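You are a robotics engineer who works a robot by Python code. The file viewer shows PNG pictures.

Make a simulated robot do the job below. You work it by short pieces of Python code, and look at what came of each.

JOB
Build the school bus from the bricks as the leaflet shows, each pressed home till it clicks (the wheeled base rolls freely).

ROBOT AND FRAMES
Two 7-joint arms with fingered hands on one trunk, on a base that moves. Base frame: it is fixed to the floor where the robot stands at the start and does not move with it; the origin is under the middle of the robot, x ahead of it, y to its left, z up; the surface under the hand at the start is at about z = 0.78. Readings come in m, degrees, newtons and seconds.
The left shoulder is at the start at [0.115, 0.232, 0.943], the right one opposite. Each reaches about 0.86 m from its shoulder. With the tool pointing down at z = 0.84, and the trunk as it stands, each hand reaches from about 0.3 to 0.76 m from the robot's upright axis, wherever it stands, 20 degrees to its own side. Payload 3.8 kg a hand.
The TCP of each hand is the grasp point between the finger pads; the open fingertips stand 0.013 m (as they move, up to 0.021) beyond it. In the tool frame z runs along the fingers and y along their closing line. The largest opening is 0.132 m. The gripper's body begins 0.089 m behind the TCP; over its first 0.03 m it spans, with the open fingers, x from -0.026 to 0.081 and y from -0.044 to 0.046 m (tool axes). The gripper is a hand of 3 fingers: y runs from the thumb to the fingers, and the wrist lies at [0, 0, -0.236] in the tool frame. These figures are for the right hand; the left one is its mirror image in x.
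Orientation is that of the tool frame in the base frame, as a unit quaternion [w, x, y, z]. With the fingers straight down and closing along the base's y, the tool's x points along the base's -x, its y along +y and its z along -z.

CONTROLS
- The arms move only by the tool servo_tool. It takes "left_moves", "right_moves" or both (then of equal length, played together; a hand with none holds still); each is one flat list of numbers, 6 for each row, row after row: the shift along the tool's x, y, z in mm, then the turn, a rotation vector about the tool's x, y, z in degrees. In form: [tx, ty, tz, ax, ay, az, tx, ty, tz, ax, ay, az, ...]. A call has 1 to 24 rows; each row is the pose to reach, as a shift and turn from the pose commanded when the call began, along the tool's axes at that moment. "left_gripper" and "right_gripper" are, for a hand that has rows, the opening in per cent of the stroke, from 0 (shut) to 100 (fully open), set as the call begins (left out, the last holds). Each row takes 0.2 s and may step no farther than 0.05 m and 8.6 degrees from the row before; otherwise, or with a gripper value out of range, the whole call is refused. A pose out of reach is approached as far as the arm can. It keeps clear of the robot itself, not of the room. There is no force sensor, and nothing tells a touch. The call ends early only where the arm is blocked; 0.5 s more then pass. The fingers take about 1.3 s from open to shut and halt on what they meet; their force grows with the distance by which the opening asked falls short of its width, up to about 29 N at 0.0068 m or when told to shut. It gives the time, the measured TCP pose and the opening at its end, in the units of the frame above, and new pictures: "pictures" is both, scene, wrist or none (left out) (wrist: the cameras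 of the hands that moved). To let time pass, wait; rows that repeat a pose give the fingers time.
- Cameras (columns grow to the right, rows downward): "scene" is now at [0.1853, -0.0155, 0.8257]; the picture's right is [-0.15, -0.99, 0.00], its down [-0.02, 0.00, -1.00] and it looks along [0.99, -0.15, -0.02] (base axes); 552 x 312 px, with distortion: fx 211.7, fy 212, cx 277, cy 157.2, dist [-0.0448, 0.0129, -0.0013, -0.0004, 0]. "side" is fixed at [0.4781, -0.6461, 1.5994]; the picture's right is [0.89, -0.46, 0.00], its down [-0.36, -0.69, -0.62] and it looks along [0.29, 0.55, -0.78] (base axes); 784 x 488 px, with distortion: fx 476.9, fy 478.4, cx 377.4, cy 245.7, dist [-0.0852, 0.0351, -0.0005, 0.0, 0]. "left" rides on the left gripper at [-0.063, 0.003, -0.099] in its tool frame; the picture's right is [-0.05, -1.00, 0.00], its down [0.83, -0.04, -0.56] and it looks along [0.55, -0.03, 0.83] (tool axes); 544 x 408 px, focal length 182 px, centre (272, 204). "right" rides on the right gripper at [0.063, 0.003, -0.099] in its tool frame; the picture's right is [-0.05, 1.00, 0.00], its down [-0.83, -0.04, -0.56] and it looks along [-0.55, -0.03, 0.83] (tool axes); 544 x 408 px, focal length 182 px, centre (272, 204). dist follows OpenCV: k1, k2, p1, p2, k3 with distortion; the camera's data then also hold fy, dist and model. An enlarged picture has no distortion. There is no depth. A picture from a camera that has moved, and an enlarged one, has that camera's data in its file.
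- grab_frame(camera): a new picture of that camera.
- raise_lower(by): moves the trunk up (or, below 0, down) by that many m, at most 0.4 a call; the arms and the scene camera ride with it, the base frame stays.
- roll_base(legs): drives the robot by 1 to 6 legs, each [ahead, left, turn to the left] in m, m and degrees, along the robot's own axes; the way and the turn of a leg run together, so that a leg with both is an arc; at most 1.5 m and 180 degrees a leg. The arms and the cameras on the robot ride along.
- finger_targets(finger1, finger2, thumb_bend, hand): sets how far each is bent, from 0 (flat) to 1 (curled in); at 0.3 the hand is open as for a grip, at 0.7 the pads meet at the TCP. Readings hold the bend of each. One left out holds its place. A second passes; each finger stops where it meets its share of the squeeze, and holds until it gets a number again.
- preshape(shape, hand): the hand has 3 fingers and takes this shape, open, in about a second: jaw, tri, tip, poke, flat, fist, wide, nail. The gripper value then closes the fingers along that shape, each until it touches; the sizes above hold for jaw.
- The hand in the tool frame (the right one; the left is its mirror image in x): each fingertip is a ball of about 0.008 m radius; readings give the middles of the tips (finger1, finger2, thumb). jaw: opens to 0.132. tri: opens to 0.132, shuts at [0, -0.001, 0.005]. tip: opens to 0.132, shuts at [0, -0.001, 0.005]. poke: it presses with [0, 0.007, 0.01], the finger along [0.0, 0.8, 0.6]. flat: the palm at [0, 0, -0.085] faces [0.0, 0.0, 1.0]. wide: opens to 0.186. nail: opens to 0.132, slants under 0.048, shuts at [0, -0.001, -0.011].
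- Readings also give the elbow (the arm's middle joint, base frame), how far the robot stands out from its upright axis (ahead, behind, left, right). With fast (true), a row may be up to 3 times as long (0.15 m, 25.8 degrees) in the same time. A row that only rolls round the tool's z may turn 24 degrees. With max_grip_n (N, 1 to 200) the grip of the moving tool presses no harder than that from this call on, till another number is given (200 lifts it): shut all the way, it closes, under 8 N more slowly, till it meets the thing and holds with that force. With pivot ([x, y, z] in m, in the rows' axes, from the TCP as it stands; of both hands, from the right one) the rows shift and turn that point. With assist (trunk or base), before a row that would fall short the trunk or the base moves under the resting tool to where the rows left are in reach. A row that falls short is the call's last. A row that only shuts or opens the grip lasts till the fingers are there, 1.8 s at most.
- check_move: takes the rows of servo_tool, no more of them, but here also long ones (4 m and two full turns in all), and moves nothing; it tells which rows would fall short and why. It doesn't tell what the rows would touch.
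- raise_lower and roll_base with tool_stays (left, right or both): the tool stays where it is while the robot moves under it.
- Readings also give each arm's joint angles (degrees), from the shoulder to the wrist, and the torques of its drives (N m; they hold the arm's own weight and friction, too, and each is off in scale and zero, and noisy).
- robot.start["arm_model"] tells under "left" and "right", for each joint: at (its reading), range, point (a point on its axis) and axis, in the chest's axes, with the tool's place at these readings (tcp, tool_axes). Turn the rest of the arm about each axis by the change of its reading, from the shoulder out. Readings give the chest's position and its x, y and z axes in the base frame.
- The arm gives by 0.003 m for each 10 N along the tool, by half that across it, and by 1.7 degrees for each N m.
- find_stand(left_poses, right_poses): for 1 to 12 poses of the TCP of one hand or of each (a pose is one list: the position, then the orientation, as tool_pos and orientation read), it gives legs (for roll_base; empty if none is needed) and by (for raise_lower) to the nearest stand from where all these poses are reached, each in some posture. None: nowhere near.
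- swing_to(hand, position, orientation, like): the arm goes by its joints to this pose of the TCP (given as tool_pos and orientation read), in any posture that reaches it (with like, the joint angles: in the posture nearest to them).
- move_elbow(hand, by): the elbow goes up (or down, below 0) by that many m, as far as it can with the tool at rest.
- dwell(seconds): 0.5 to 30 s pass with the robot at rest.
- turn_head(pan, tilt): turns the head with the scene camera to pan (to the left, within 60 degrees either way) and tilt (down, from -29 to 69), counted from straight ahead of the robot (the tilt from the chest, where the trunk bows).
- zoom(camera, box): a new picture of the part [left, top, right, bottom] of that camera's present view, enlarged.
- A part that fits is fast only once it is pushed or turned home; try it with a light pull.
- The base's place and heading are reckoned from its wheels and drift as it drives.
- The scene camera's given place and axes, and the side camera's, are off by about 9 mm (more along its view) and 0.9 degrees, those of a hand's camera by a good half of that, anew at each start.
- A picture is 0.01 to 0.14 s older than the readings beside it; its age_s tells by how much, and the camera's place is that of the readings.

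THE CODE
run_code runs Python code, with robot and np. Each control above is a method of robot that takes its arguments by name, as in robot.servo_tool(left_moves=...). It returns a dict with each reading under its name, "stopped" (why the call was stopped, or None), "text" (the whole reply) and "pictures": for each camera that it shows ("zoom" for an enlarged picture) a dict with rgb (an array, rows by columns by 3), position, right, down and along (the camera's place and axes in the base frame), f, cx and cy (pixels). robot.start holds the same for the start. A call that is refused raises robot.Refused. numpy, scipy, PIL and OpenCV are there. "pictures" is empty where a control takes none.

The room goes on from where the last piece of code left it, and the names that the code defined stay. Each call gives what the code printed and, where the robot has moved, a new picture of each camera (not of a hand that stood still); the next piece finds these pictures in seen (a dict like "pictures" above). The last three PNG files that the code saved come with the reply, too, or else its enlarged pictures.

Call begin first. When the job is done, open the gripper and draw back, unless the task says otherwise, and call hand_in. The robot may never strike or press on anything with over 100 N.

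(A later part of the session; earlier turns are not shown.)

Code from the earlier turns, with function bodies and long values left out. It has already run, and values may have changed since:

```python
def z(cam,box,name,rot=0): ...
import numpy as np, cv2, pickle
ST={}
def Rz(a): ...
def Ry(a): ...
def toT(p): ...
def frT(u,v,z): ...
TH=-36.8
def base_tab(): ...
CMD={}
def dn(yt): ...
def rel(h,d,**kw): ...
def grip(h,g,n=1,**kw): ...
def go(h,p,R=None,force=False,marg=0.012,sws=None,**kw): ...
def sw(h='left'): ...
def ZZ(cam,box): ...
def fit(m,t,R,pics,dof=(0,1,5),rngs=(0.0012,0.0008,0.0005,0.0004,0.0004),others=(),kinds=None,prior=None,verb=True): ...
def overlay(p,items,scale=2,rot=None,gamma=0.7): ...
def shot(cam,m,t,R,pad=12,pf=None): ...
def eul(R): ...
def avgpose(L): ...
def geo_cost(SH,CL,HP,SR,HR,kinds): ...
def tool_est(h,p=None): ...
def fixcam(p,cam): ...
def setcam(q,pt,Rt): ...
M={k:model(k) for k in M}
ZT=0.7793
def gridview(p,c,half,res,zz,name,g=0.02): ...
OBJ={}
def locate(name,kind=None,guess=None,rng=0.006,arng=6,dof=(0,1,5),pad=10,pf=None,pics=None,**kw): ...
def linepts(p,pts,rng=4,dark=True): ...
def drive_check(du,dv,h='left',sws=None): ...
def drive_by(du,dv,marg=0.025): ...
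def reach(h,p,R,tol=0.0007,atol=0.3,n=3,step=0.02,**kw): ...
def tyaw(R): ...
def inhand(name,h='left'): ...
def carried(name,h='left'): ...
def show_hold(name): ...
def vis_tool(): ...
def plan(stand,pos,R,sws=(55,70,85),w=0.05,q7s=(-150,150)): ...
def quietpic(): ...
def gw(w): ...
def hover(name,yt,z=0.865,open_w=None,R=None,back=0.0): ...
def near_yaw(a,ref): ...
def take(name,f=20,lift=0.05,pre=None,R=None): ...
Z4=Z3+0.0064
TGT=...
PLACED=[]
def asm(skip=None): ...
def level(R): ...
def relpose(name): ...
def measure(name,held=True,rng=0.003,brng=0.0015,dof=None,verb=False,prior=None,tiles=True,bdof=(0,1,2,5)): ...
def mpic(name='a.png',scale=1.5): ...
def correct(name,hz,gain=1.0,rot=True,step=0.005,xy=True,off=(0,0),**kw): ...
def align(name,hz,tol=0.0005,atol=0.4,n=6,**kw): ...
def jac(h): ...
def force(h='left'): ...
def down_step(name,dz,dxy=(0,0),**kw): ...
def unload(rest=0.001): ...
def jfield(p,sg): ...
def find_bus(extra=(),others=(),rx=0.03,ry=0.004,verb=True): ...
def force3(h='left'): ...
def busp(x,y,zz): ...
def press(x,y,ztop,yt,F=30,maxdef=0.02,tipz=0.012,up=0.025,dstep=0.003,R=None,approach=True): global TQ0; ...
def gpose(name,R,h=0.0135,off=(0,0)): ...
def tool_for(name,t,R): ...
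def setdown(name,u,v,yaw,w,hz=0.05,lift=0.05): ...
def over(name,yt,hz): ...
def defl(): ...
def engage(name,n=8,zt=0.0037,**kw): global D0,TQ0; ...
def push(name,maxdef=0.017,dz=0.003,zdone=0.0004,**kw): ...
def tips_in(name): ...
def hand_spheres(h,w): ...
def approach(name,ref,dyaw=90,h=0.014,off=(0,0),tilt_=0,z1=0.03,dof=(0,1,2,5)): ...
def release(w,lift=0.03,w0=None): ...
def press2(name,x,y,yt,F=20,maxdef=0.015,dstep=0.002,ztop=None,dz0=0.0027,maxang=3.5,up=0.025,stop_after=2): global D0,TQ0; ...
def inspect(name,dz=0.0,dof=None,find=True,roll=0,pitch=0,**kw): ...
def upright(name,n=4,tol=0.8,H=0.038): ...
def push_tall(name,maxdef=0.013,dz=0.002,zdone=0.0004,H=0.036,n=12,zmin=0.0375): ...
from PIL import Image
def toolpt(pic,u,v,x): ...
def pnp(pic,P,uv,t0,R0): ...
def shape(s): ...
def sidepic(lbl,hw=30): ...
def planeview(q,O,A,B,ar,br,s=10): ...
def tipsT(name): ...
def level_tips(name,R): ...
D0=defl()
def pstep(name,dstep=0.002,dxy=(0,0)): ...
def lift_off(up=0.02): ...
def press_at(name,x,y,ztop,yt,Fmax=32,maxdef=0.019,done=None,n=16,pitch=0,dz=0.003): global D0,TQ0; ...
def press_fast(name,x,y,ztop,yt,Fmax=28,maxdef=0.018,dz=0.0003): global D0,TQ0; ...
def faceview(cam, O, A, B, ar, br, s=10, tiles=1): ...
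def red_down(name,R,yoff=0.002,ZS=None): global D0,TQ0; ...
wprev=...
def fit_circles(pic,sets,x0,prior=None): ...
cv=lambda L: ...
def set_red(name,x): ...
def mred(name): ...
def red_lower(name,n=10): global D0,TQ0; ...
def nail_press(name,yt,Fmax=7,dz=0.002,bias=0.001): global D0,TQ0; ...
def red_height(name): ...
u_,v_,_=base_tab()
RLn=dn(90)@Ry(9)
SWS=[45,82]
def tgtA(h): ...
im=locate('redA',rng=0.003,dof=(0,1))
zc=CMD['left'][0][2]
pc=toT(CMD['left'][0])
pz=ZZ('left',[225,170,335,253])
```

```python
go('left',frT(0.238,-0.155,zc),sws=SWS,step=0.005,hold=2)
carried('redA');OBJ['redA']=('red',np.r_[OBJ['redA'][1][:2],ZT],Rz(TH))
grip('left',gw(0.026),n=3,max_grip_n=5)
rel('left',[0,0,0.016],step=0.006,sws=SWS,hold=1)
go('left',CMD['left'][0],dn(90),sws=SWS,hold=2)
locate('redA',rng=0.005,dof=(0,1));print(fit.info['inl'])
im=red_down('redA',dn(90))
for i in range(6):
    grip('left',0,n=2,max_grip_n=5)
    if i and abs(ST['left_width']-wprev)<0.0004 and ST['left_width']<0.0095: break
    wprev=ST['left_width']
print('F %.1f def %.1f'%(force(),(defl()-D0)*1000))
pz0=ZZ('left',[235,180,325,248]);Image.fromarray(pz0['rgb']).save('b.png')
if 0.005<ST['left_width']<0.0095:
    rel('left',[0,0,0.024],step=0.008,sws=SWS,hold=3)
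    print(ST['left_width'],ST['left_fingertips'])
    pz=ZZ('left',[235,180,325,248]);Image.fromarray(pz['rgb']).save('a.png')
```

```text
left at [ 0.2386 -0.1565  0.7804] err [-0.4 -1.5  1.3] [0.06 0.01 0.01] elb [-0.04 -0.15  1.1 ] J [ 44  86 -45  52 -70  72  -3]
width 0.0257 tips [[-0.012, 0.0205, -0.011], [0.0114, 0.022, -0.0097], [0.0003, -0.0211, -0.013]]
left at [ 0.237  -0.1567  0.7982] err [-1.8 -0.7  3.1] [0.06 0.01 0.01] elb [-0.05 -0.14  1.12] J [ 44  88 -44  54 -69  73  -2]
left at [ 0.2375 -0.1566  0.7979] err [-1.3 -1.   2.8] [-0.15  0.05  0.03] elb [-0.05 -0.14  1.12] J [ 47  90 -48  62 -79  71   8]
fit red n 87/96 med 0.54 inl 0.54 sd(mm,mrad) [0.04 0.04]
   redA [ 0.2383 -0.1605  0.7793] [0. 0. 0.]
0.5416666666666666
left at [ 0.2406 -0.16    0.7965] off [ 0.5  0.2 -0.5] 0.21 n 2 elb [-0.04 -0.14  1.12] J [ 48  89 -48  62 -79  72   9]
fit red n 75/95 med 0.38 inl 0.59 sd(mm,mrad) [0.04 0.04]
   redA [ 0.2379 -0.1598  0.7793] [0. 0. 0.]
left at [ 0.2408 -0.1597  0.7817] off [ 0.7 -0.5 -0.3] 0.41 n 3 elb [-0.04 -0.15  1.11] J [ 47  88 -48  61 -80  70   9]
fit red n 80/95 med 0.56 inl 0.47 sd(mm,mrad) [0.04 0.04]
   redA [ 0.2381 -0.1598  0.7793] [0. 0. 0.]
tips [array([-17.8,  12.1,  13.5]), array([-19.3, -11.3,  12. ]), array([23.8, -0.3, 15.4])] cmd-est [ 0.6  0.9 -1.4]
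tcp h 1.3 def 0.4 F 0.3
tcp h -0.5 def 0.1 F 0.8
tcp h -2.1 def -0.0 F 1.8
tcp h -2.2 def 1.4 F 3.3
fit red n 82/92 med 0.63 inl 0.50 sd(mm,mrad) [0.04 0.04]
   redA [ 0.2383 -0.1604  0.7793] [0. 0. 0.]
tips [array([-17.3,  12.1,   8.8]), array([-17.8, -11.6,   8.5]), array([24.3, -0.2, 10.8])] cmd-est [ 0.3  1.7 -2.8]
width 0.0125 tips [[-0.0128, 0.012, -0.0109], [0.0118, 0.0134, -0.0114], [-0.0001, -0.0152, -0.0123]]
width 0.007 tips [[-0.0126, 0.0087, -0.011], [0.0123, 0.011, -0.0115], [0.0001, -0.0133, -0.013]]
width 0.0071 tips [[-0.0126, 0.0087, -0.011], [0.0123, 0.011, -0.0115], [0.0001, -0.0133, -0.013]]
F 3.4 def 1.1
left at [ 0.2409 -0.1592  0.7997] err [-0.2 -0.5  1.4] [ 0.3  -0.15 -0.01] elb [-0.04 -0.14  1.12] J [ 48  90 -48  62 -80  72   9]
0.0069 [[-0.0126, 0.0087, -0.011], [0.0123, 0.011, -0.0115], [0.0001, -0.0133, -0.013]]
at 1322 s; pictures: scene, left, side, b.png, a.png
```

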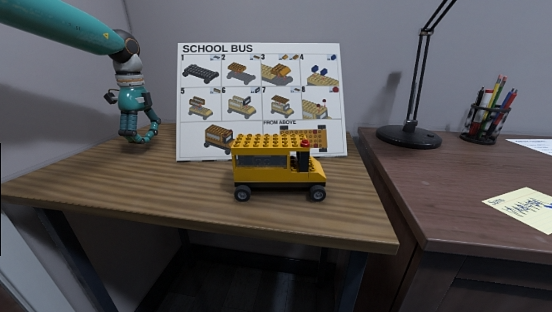

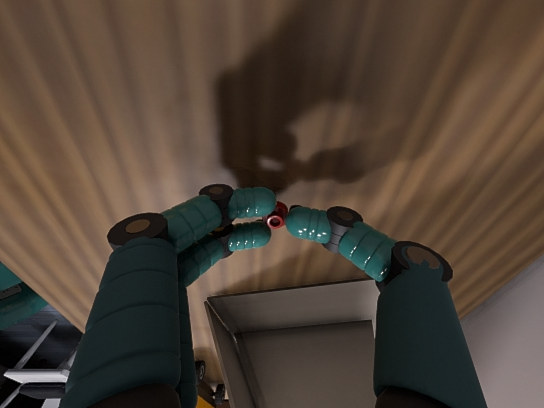

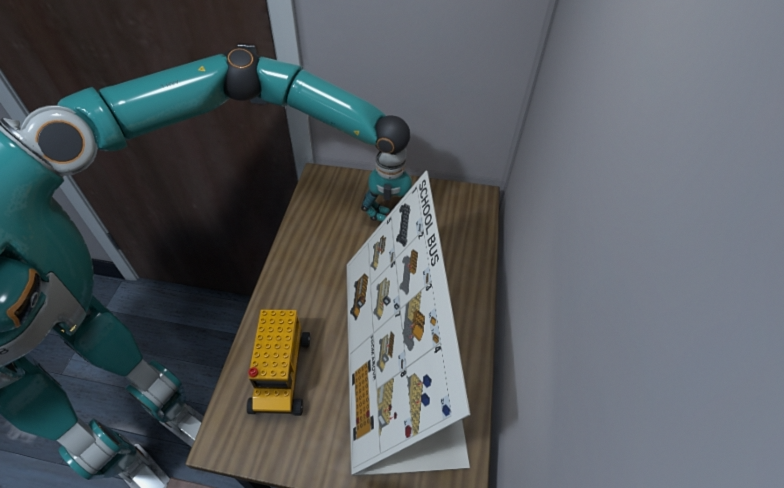

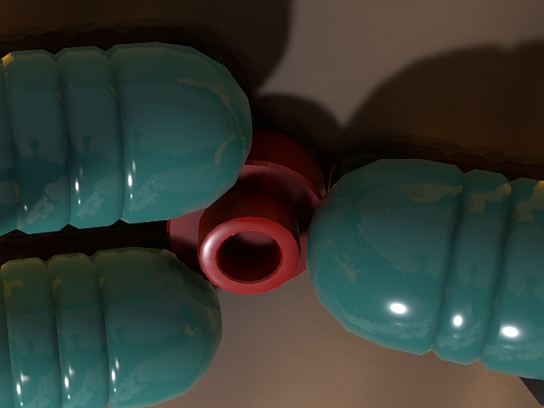

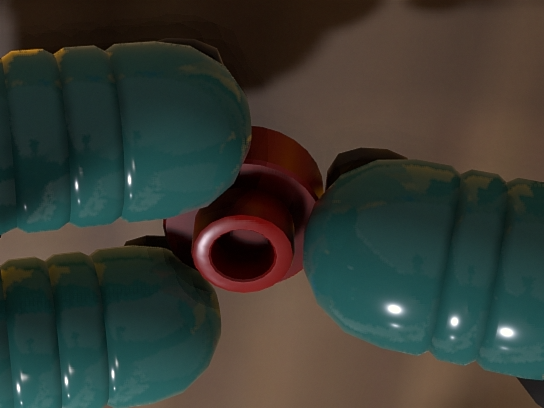

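```python
pe,Re=tool_est('left')
OBJ['redA']=('red',pe+Re@np.array([0.0003,0.0016,-0.0022]),Rz(TH));inhand('redA')
go('left',frT(0.16,-0.18,0.88),dn(70),sws=[45,80],step=0.02)
go('left',frT(0.10,-0.30,0.93),dn(0),sws=[50,90],step=0.02)
print(ST['left_width'])
SWS=[55,100]
go('left',frT(0.11,-0.45,0.94),dn(-70),sws=[55,95],step=0.02)
by=tyaw(OBJ['base'][2]);ytA=by-45
go('left',busp(0.040,0.024,Z4+0.045),dn(ytA),sws=SWS,step=0.02,hold=2)
carried('redA');print(ST['left_width'],sw())
find_bus(others=[(M['red'],)+OBJ['redA'][1:]])
pz2=ZZ('left',[235,180,325,248])
a=255*(pz2['rgb']/255.)**0.75
Image.fromarray(a.astype(np.uint8)).crop((120,100,380,320)).resize((1040,880),Image.BICUBIC).save('a.png')
```

```text
left at [ 0.1621 -0.179   0.8826] err [ 2.3 -0.4  2.6] [-0.04 -0.25  0.15] elb [-0.11 -0.12  1.24] J [ 37 114 -47  92 -65  63  -2]
left at [ 0.1013 -0.2999  0.9317] err [ 1.1 -0.7  1.7] [-0.04 -0.11  0.08] elb [-0.12 -0.13  1.27] J [ 46 119 -41 116 -70  68 -46]
0.0067
left at [ 0.1075 -0.4516  0.9402] err [-2.9  0.2  0.2] [ 0.07 -0.09 -0.19] elb [-0.01 -0.18  1.14] J [ 65  84 -36 115 -87  96 -89]
left at [ 0.1339 -0.5931  0.9212] err [-3.5  1.2  0.3] [ 0.23  0.04 -0.32] elb [ 0.05 -0.31  1.1 ] J [  83   60  -50   99  -95  101 -136]
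0.0066 101.5
  bus [ 0.1061 -0.555   0.7984] -80.05 moved [-2.1 -0.7 -0.6] score 0.72 next 0.38 inl 0.68
at 1332 s; pictures: scene, left, side, a.png
```

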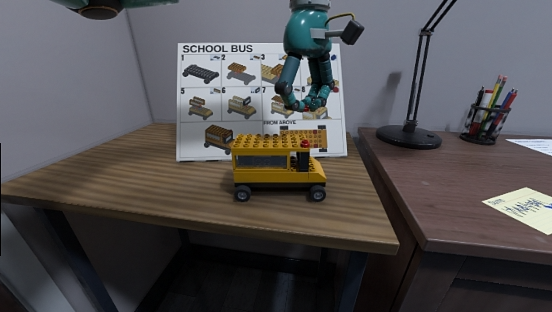

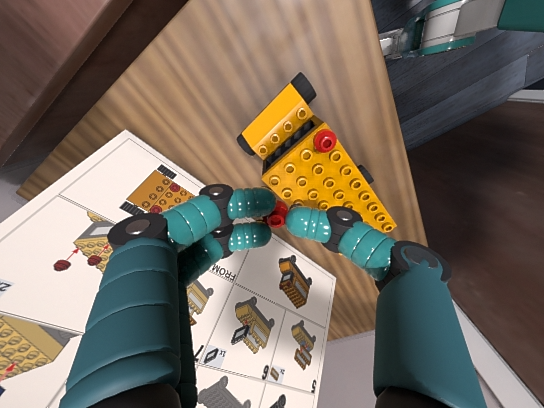

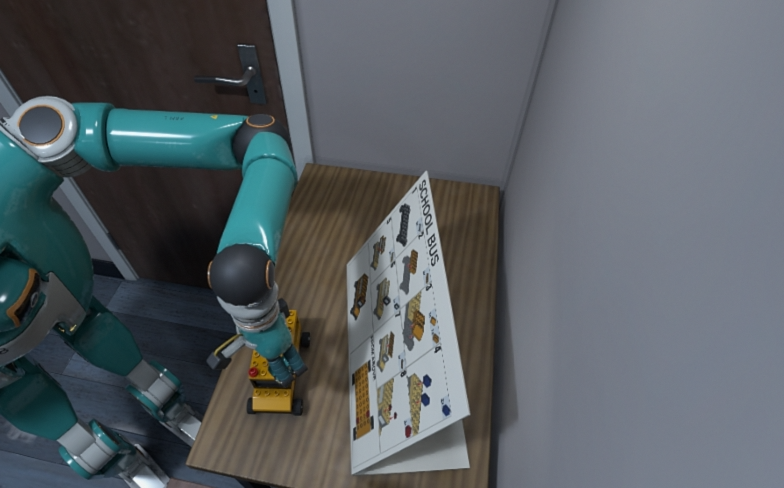

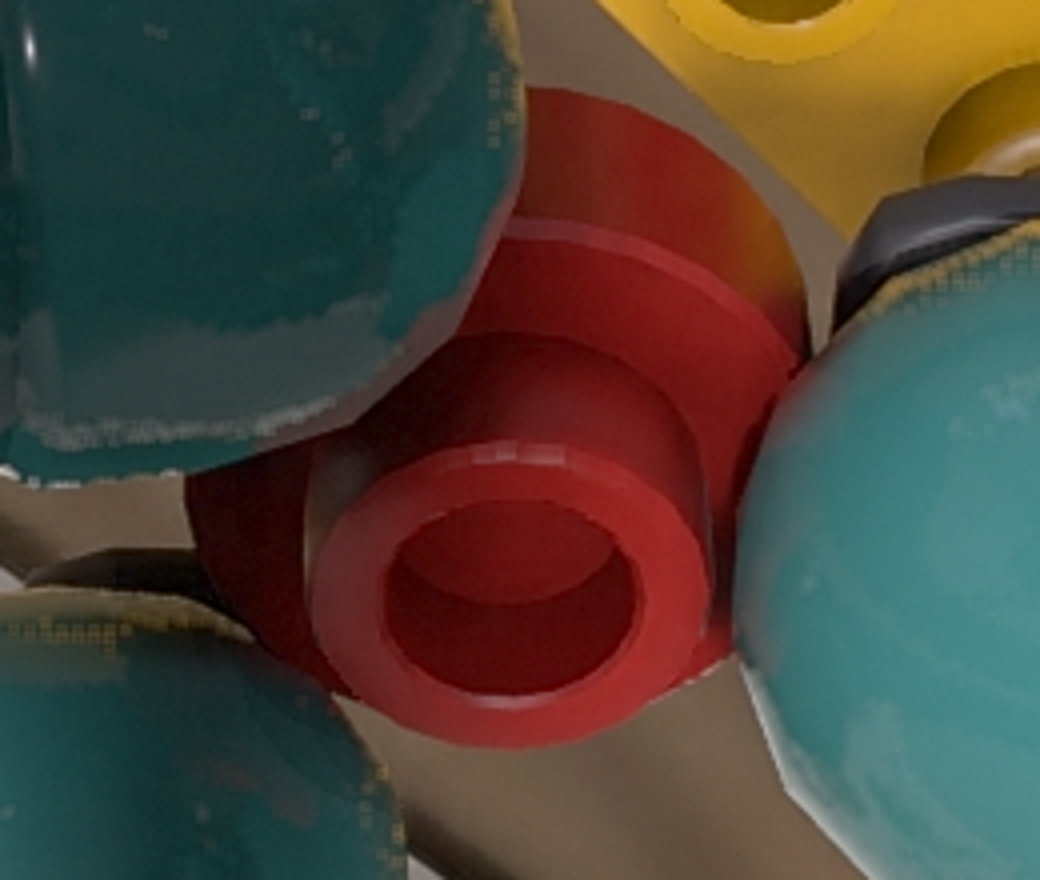

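```python
sets=[((0.00762,0),cv([(530,88),(585,93),(640,110),(700,142),(750,187),(785,240)])),
((0.00762,0.0064),cv([(515,218),(575,223),(640,238),(700,268),(755,305),(798,352),(185,485),(197,545),(225,600),(290,665),(690,680),(725,660)])),
((0.0047,0.0104),cv([(308,597),(320,540),(370,485),(440,452),(510,441),(595,455),(665,500),(708,590),(690,660),(615,725),(505,748),(400,725),(330,665)])),
((0.003,0.0104),cv([(384,597),(420,528),(510,499),(600,525),(640,597),(600,670),(510,696),(420,668)]))]
for pr in (None,lambda x:[(x[0]-0.0001)/0.0002],lambda x:[(x[2]+0.0022)/0.0002]):
    x=fit_circles(pz2,sets,np.array([0,0.0014,-0.0022,0,0]),pr);print((x[:3]*1000).round(2),np.degrees(x[3:]).round(1))
set_red('redA',x)
D0=defl();TQ0=np.array(ST['left_joint torques'])
mred('redA')
correct('redA',0.015);d,Rl=mred('redA')
if fit.info['inl']>0.2 and np.abs(d[:2]).max()<0.004:
    correct('redA',0.008);d,Rl=mred('redA')
    for i in range(2):
        if np.abs(d[:2]).max()<0.0007: break
        correct('redA',0.0072-0.0004*i,gain=0.65,rot=False);d,Rl=mred('redA')
mpic()
```

```text
rms px 1.330205656562266
[ 0.12  1.3  -1.91] [-0.5 -0.1]
rms px 1.3135452253283135
[ 0.11  1.3  -1.93] [-0.5 -0.1]
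rms px 1.3222471722869762
[ 0.    1.32 -2.07] [-0.5 -0.1]
  redA rel mm [ 2.72 -1.58 47.92] yaw,pitch,roll [-0.   -0.44  0.22] inl 0.68 0.52 bus [ 0.1062 -0.5549  0.7986] -80.06 hand [ 0.1  1.3 -2.1]
    by hold [ 2.81 -1.64 47.92] in-hand change [ 0.11 -0.02  0.  ] w 0.0066 def 0.0 F -0.0
  redA rel mm [ 0.79  2.09 15.69] yaw,pitch,roll [0.   0.1  0.17] inl 0.62 0.58 bus [ 0.106  -0.5548  0.7987] -79.99 hand [ 0.1  1.3 -2.1]
    by hold [ 0.87  2.05 15.69] in-hand change [ 0.09 -0.03  0.  ] w 0.0066 def 0.7 F -1.0
  redA rel mm [ 0.12 -0.04  7.73] yaw,pitch,roll [0.   0.01 0.19] inl 0.62 0.55 bus [ 0.1059 -0.5552  0.7988] -80.06 hand [ 0.1  1.3 -2.1]
    by hold [ 0.19 -0.07  7.73] in-hand change [ 0.07 -0.02  0.  ] w 0.0066 def 0.6 F 0.3
at 1335 s; pictures: scene, left, side, a.png
```

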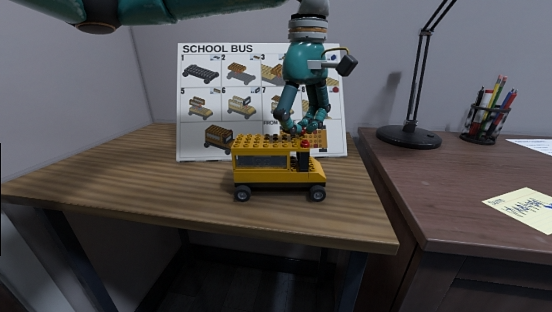

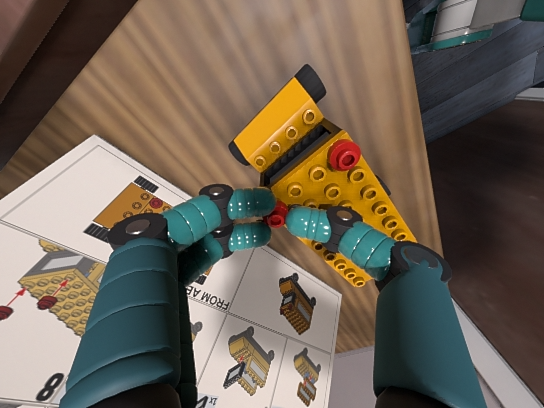

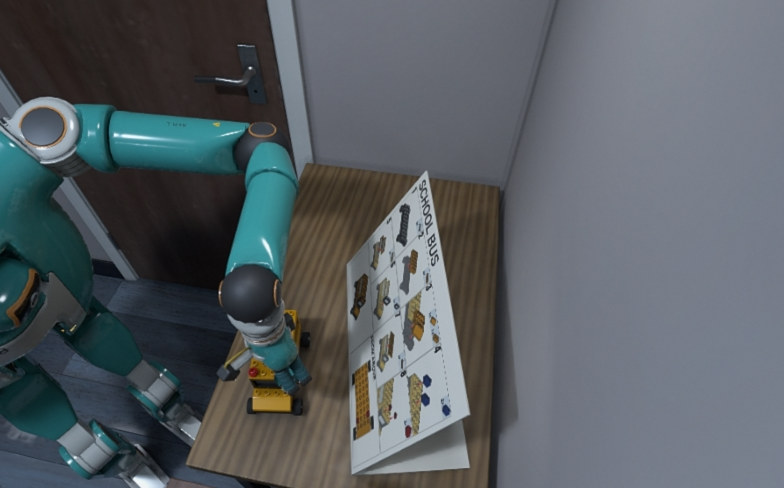

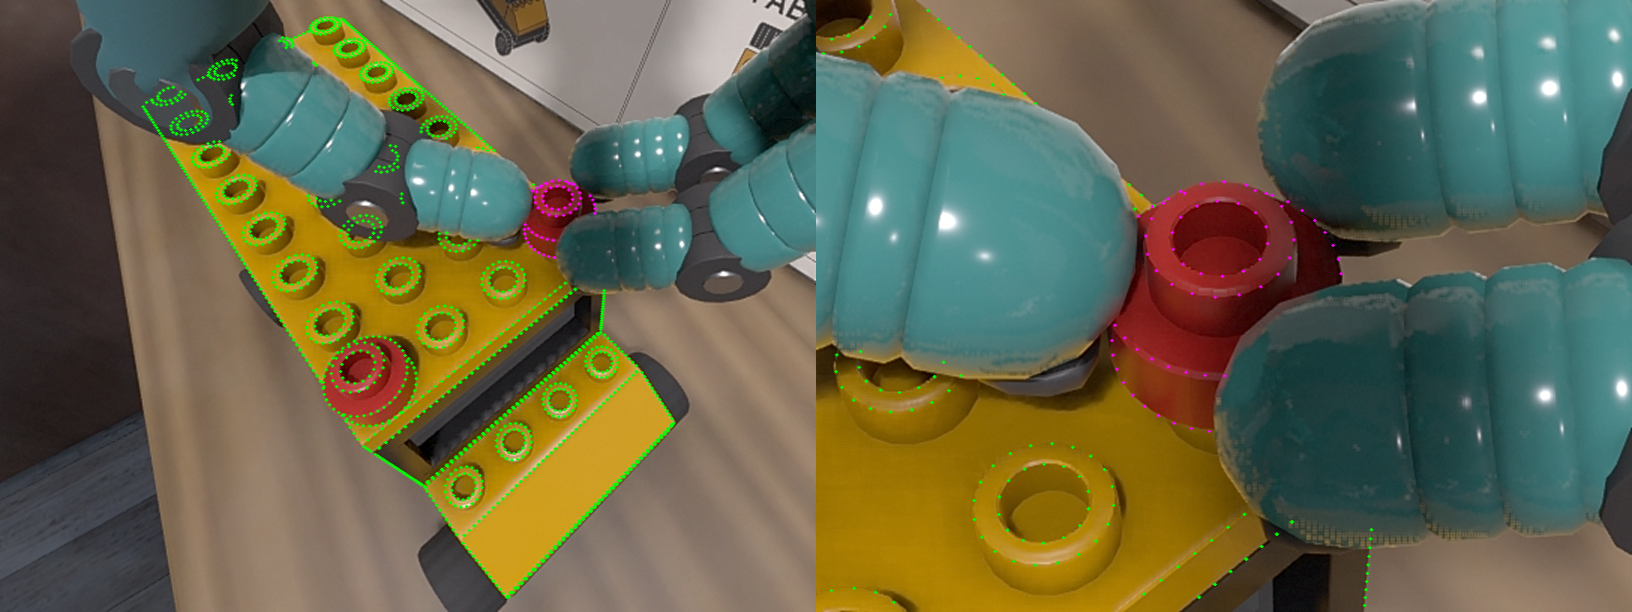

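```python
d=red_lower('redA',n=12)
if np.abs(d[:2]).max()<0.0007 and d[2]<0.004:
    for i in range(3):
        if d[2]<0.0024 or force()>6 or np.abs(mred.ch).max()>0.0008: break
        go('left',CMD['left'][0]+[0,0,-0.001],step=0.001,hold=2,quiet=True,sws=SWS)
        d,Rl=mred('redA')
mpic();z('scene',[280,115,335,150],'b.png')
```

```text
redA rel mm [ 0.12 -0.06  7.73] yaw,pitch,roll [0.   0.02 0.18] inl 0.60 0.54 bus [ 0.106  -0.5552  0.7988] -80.07 hand [ 0.1  1.3 -2.1]
    by hold [ 0.2  -0.09  7.73] in-hand change [ 0.07 -0.03  0.  ] w 0.0066 def 0.0 F -0.0
  redA rel mm [-0.92 -0.19  6.54] yaw,pitch,roll [0.   0.04 0.13] inl 0.59 0.55 bus [ 0.1071 -0.5547  0.7989] -80.01 hand [ 0.1  1.3 -2.1]
    by hold [-0.84 -0.22  6.54] in-hand change [ 0.08 -0.03  0.  ] w 0.0066 def 0.1 F -1.1
  redA rel mm [-0.   -0.06  5.6 ] yaw,pitch,roll [0.   0.03 0.12] inl 0.60 0.55 bus [ 0.1061 -0.555   0.799 ] -80.03 hand [ 0.1  1.3 -2.1]
    by hold [ 0.08 -0.1   5.6 ] in-hand change [ 0.09 -0.03  0.  ] w 0.0066 def 0.4 F -1.8
  redA rel mm [-0.12  0.09  4.65] yaw,pitch,roll [0.   0.04 0.13] inl 0.61 0.54 bus [ 0.1067 -0.5546  0.798 ] -80.04 hand [ 0.1  1.3 -2.1]
    by hold [-0.05  0.06  4.65] in-hand change [ 0.07 -0.02  0.  ] w 0.0066 def -0.3 F -0.4
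  redA rel mm [0.93 0.59 3.83] yaw,pitch,roll [ 0.   -0.    0.12] inl 0.61 0.34 bus [ 0.1064 -0.553   0.7983] -80.05 hand [ 0.1  1.7 -2.1]
    by hold [0.73 0.24 3.83] in-hand change [ 0.11  0.39 -0.  ] w 0.0067 def 0.3 F 0.8
  redA rel mm [0.95 0.54 3.9 ] yaw,pitch,roll [0.   0.04 0.08] inl 0.61 0.28 bus [ 0.1064 -0.5525  0.7984] -80.07 hand [ 0.1  1.7 -2.1]
    by hold [0.74 0.23 3.9 ] in-hand change [ 0.07  0.37 -0.  ] w 0.0067 def 0.6 F -0.3
  redA rel mm [0.95 0.5  3.98] yaw,pitch,roll [0.   0.02 0.13] inl 0.63 0.28 bus [ 0.1063 -0.5528  0.7985] -80.06 hand [ 0.   1.7 -2.1]
    by hold [0.71 0.23 3.98] in-hand change [ 0.02  0.36 -0.  ] w 0.0067 def 0.6 F -0.6
  redA rel mm [1.23 0.65 3.96] yaw,pitch,roll [ 0.   -0.01  0.18] inl 0.62 0.30 bus [ 0.1061 -0.5528  0.7983] -80.04 hand [ 0.   2.5 -2.1]
    by hold [ 0.43 -0.17  3.96] in-hand change [ 0.02  1.14 -0.01] w 0.0059 def 0.5 F 1.9
moved in hand
at 1341 s; pictures: scene, left, side, a.png, b.png
```

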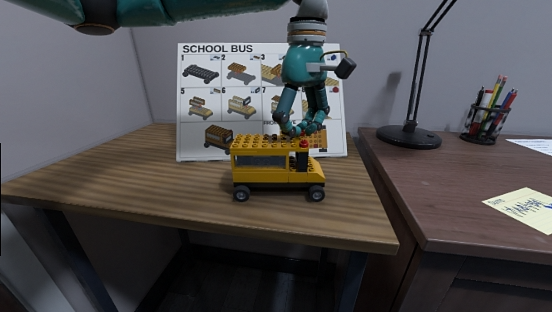

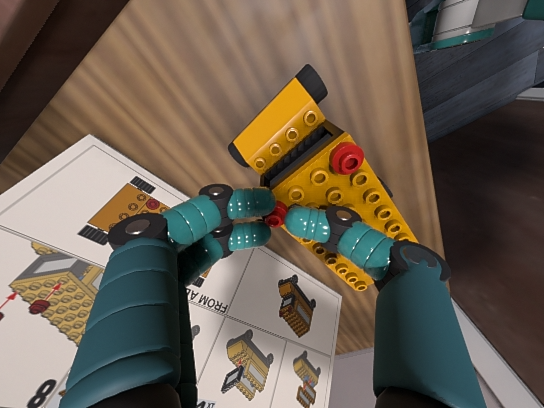

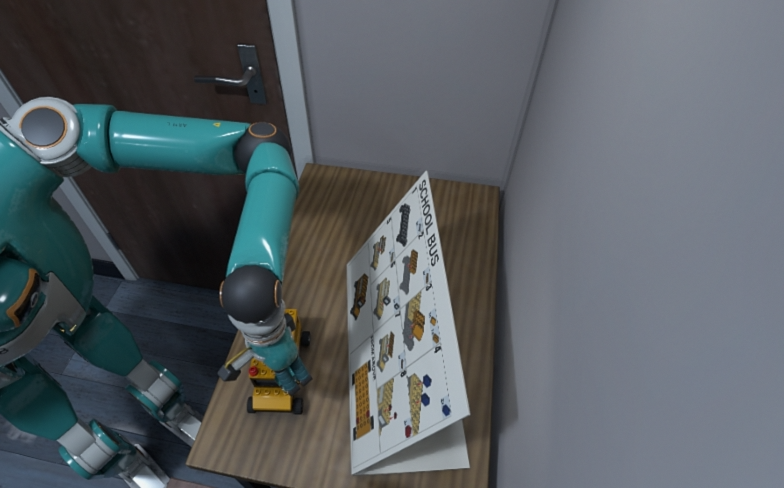

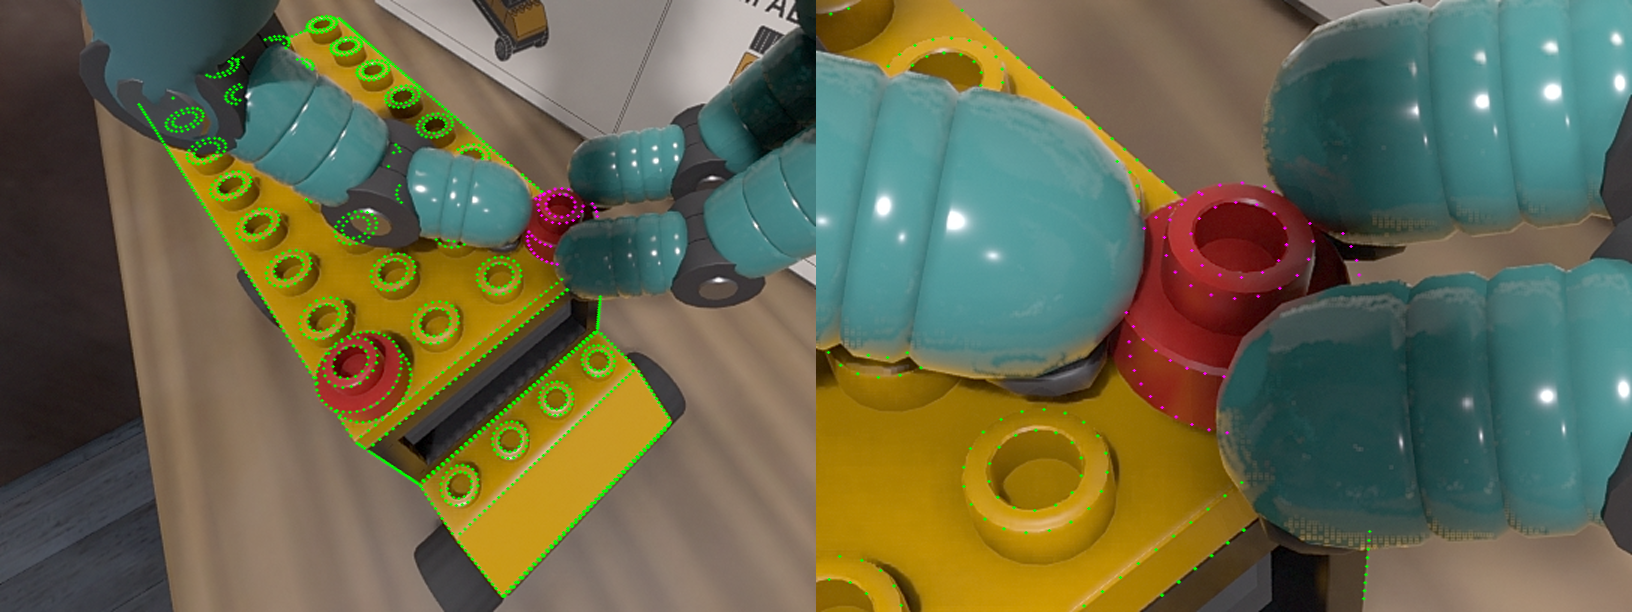

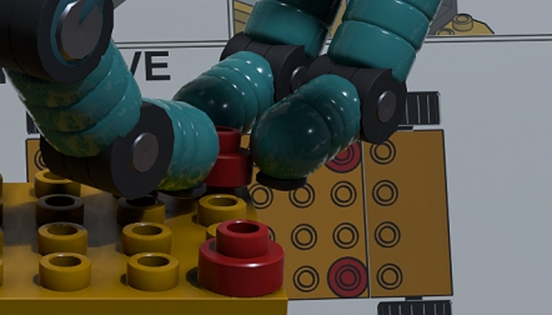

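```python
pz2=ZZ('left',[235,180,325,248])
a=255*(pz2['rgb']/255.)**0.75
Image.fromarray(a.astype(np.uint8)).crop((120,100,380,320)).resize((1040,880),Image.BICUBIC).save('a.png')
print(ST['left_fingertips'])
faceview('scene',(0,0.024,0),(1,0,0),(0,0,-1),(10,70),(-100,-70),s=16).save('b.png')
```

```text
[[-0.0126, 0.0087, -0.011], [0.0123, 0.011, -0.0115], [-0.0001, -0.0134, -0.012]]
at 1341 s; pictures: a.png, b.png
```

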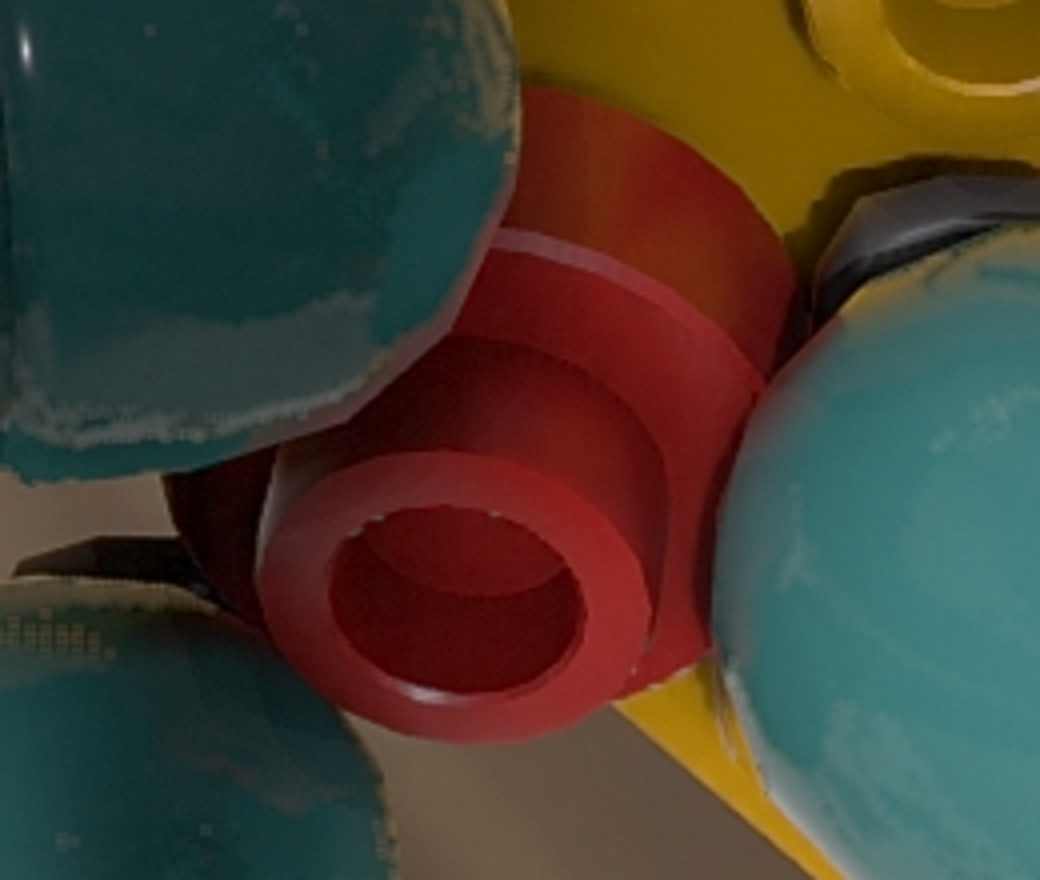

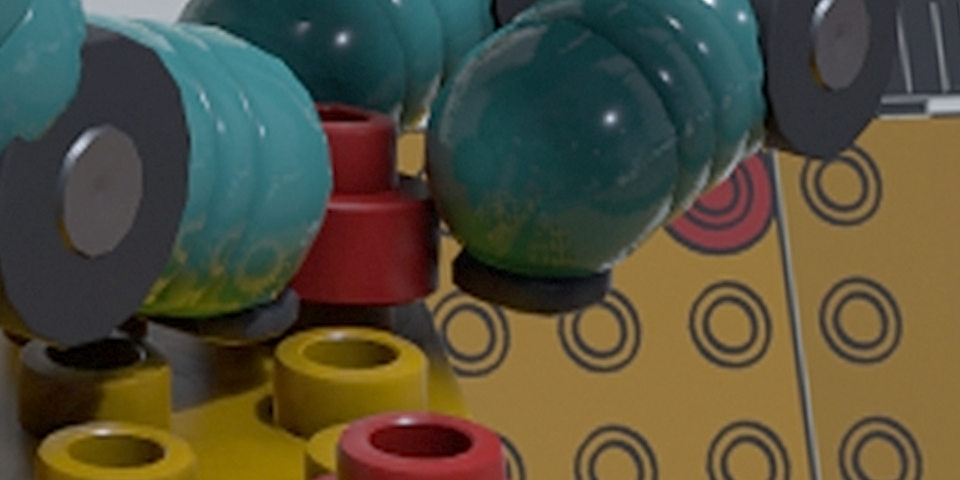

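```python
sets=[((0.00762,0),cv([(530,86),(585,95),(640,116),(700,156),(750,203),(788,260)])),
((0.00762,0.0064),cv([(500,228),(560,238),(620,262),(680,297),(730,338),(765,383),(163,485),(178,535),(210,585),(255,628),(650,688),(700,662)])),
((0.0047,0.0104),cv([(258,585),(275,525),(330,475),(400,452),(460,451),(545,472),(615,525),(652,605),(635,672),(570,728),(470,745),(370,722),(290,665)])),
((0.003,0.0104),cv([(330,588),(365,525),(450,505),(545,533),(585,605),(550,672),(460,693),(365,660)]))]
for pr in (None,lambda x:[(x[0]-0.0000)/0.0002],lambda x:[(x[2]+0.0022)/0.0002]):
    x=fit_circles(pz2,sets,np.array([0,0.0014,-0.0022,0.1,0]),pr);print((x[:3]*1000).round(2),np.degrees(x[3:]).round(1))
    set_red('redA',x);d,Rl=relpose('redA');print('  rel',(d*1000).round(2),Rl[:,2].round(3))
```

```text
rms px 1.254481432130755
[ 0.22  1.27 -1.35] [ 6.3 -3.1]
  rel [ 0.24 -0.05  3.23] [0.048 0.118 0.992]
rms px 1.2449924264998409
[ 0.11  1.28 -1.46] [ 6.3 -3.2]
  rel [ 0.32 -0.11  3.35] [0.046 0.119 0.992]
rms px 1.3180916547089174
[-0.16  1.31 -1.82] [ 6.3 -3.3]
  rel [ 0.54 -0.29  3.7 ] [0.045 0.12  0.992]
at 1341 s; pictures: none, as the robot has not moved
```

```python
go('left',CMD['left'][0]+[0,0,-0.0007],step=0.001,hold=2,quiet=True,sws=SWS)
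print('def %.1f F %.1f'%((defl()-D0)*1000,force()),ST['left_width'])
grip('left',gw(0.013),n=2);grip('left',gw(0.022),n=2)
unload(0.0)
rel('left',[0,0,0.007],step=0.002,sws=SWS,hold=2)
grip('left',gw(0.034))
inspect('redA',0.003,dof=range(5),bdof=range(6));mpic()
faceview('scene',(0,0.024,0),(1,0,0),(0,0,-1),(10,70),(-100,-70),s=16).save('b.png')
```

```text
def 1.5 F 2.5 0.0059
width 0.0118 tips [[-0.0125, 0.0127, -0.0105], [0.0117, 0.0145, -0.0111], [0.0003, -0.0154, -0.012]]
width 0.0236 tips [[-0.0123, 0.0184, -0.0109], [0.0119, 0.0201, -0.0113], [0.0004, -0.0228, -0.0119]]
left at [ 0.1327 -0.5902  0.8858] err [-3.  -0.3  1.7] [ 0.13 -0.43 -0.32] elb [ 0.05 -0.31  1.09] J [  80   60  -52   99  -98   98 -136]
width 0.0326 tips [[-0.0115, 0.0247, -0.0106], [0.0119, 0.0255, -0.0088], [-0.0006, -0.0259, -0.0118]]
  bus [ 0.1055 -0.5508  0.7984] -80.07 moved [-2.1 -0.2  0.1] score 0.72 next 0.34 inl 0.58
  redA rel mm [-0.08  0.04  2.66] yaw,pitch,roll [-0.    2.79 -8.74] inl 0.67 0.58 bus [ 0.1054 -0.5504  0.7984] -80.04 hand
at 1347 s; pictures: scene, left, side, a.png, b.png
```

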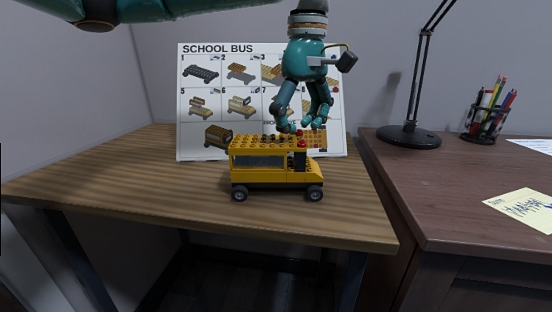

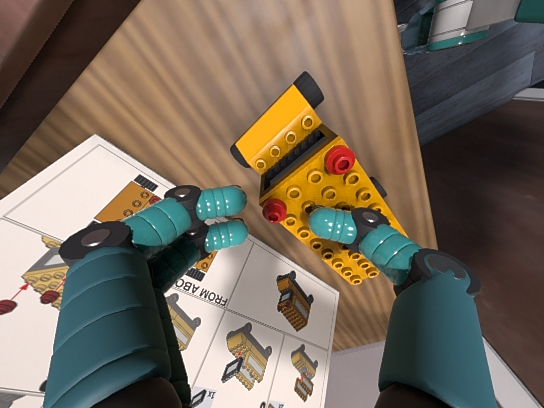

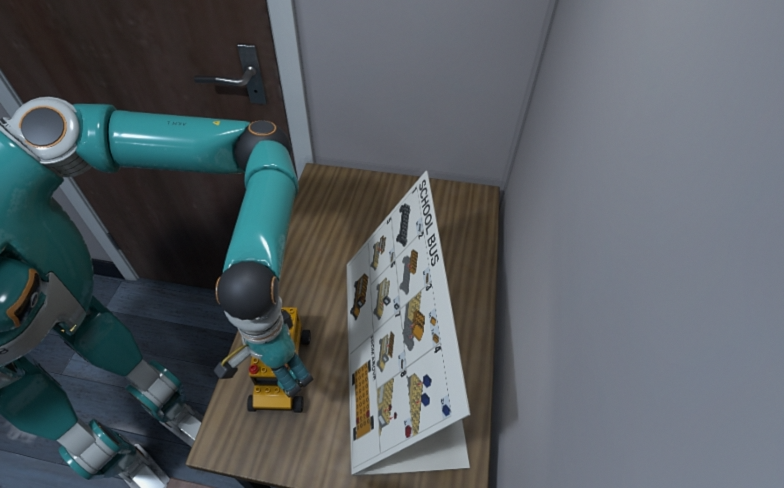

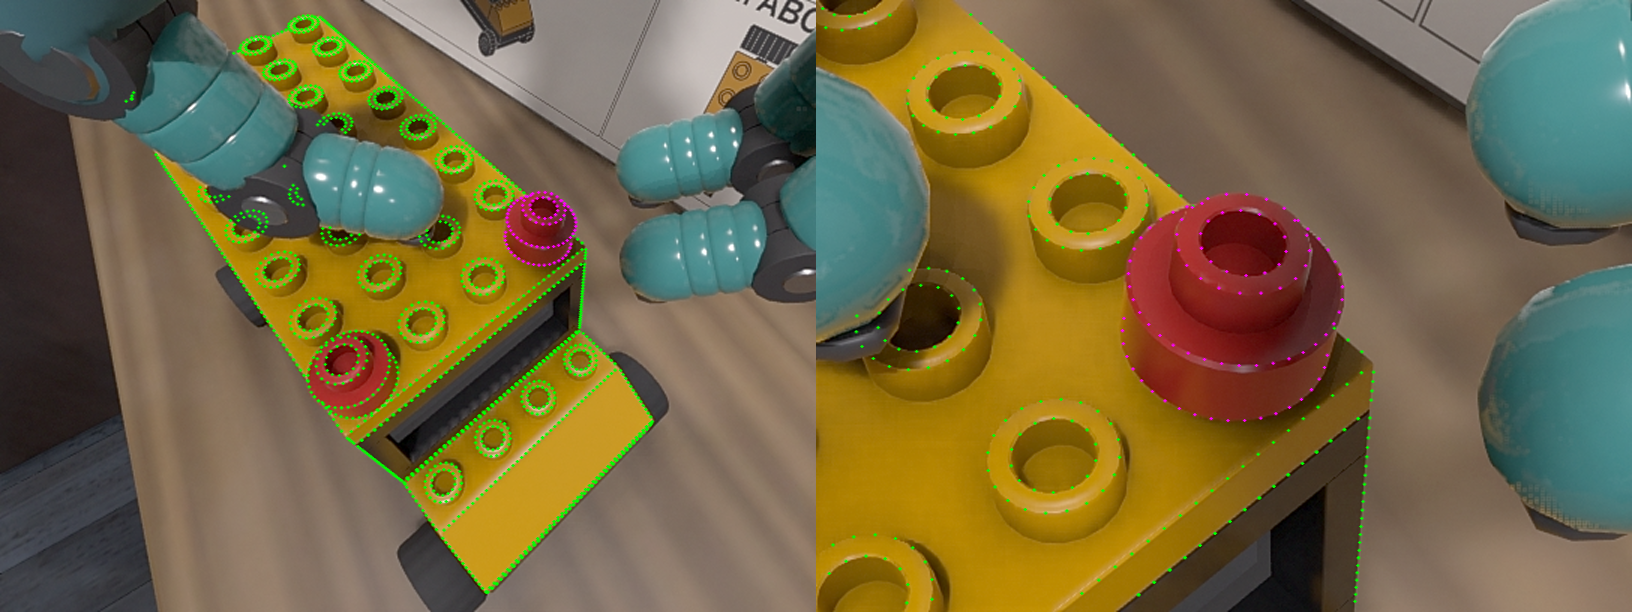

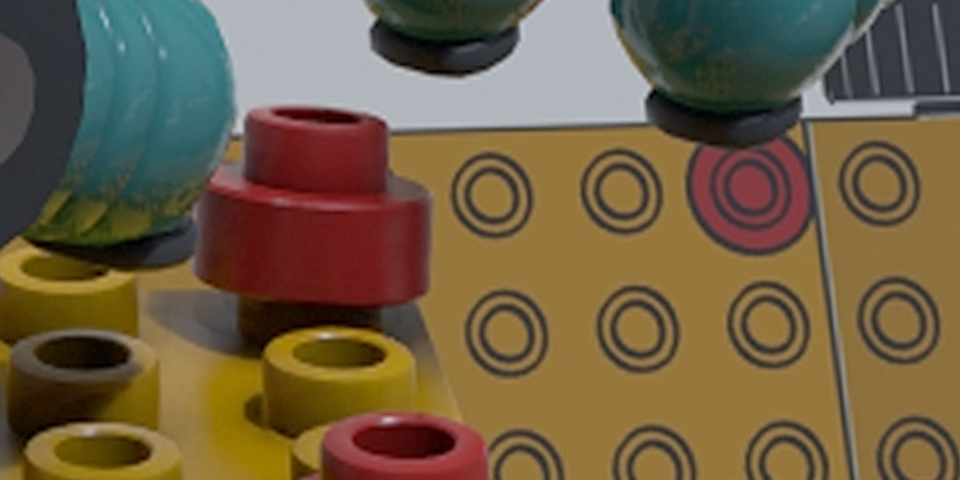

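```python
nail_press('redA',ytA,dz=0.0034,bias=0.0005)
grip('left',gw(0.045))
go('left',busp(0.040,0.024,Z4+0.022),dn(ytA),sws=SWS,hold=2)
find_bus(extra=[('redA',0.0)]);
inspect('redA',0.0,dof=(2,3,4),find=False,bdof=range(6));mpic()
red_height('redA');red_height('redB')
faceview('scene',(0,0.024,0),(1,0,0),(0,0,-1),(10,70),(-100,-60),s=16).save('c.png')
```

```text
left at [ 0.156  -0.5986  0.8919] off [1.1 0.8 0.7] 0.35 n 3 elb [ 0.05 -0.32  1.09] J [  82   58  -52   93  -98   97 -140]
  bus [ 0.1052 -0.5501  0.7984] -80.01 moved [-0.4 -0.2  0. ] score 0.71 next 0.36 inl 0.57
left at [ 0.156  -0.6001  0.8892] off [-0.  -1.3 -0.2] 0.49 n 2 elb [ 0.05 -0.32  1.09] J [  82   58  -53   93  -99   98 -140]
nail [0.2 0.5 5.3] def 0.3 F 1.0
nail [-0.3  0.   4.9] def 1.0 F 1.7
nail [-1.1 -0.1  4. ] def 1.3 F 1.6
nail [0.2 2.1 2.7] def 1.6 F 2.8
nail [-1.4  1.   3.2] def 2.6 F 4.4
nail [-1.1 -0.9  1.4] def 2.0 F 4.0
nail [0.  0.1 0.4] def 2.1 F 5.0
nail [-0.1 -0.4  0.5] def 3.3 F 6.4
nail [0.4 0.4 0.7] def 4.7 F 7.7
width 0.0429 tips [[-0.0122, 0.0307, -0.0109], [0.0122, 0.031, -0.0111], [0.0, -0.032, -0.0119]]
left at [ 0.1354 -0.587   0.8997] err [-1.3 -1.2  2.5] [ 0.41 -0.4  -0.32] elb [ 0.05 -0.3   1.1 ] J [  81   61  -52  100  -97   98 -136]
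  bus [ 0.1068 -0.5531  0.7985] -80.02 moved [3.2 1.1 0. ] score 0.76 next 0.39 inl 0.65
  redA rel mm [ 0.01 -0.02 -0.21] yaw,pitch,roll [-0.   -0.65 -0.58] inl 0.67 0.49 bus [ 0.1068 -0.5528  0.7985] -80.02 hand 
fit red n 79/95 med 0.58 inl 0.48 sd(mm,mrad) [0.13 6.61 8.93]
redA rel [ 0.   0.  -0.2] [-80.03  -0.31  -0.58] [-80.02   0.21  -0.02]
fit red n 87/96 med 0.69 inl 0.46 sd(mm,mrad) [0.13 6.91 5.54]
redB rel [ 0.    0.   -0.06] [-80.02  -0.04   0.81] [-80.02   0.21  -0.02]
at 1366 s; pictures: scene, left, side, b.png, a.png, c.png
```

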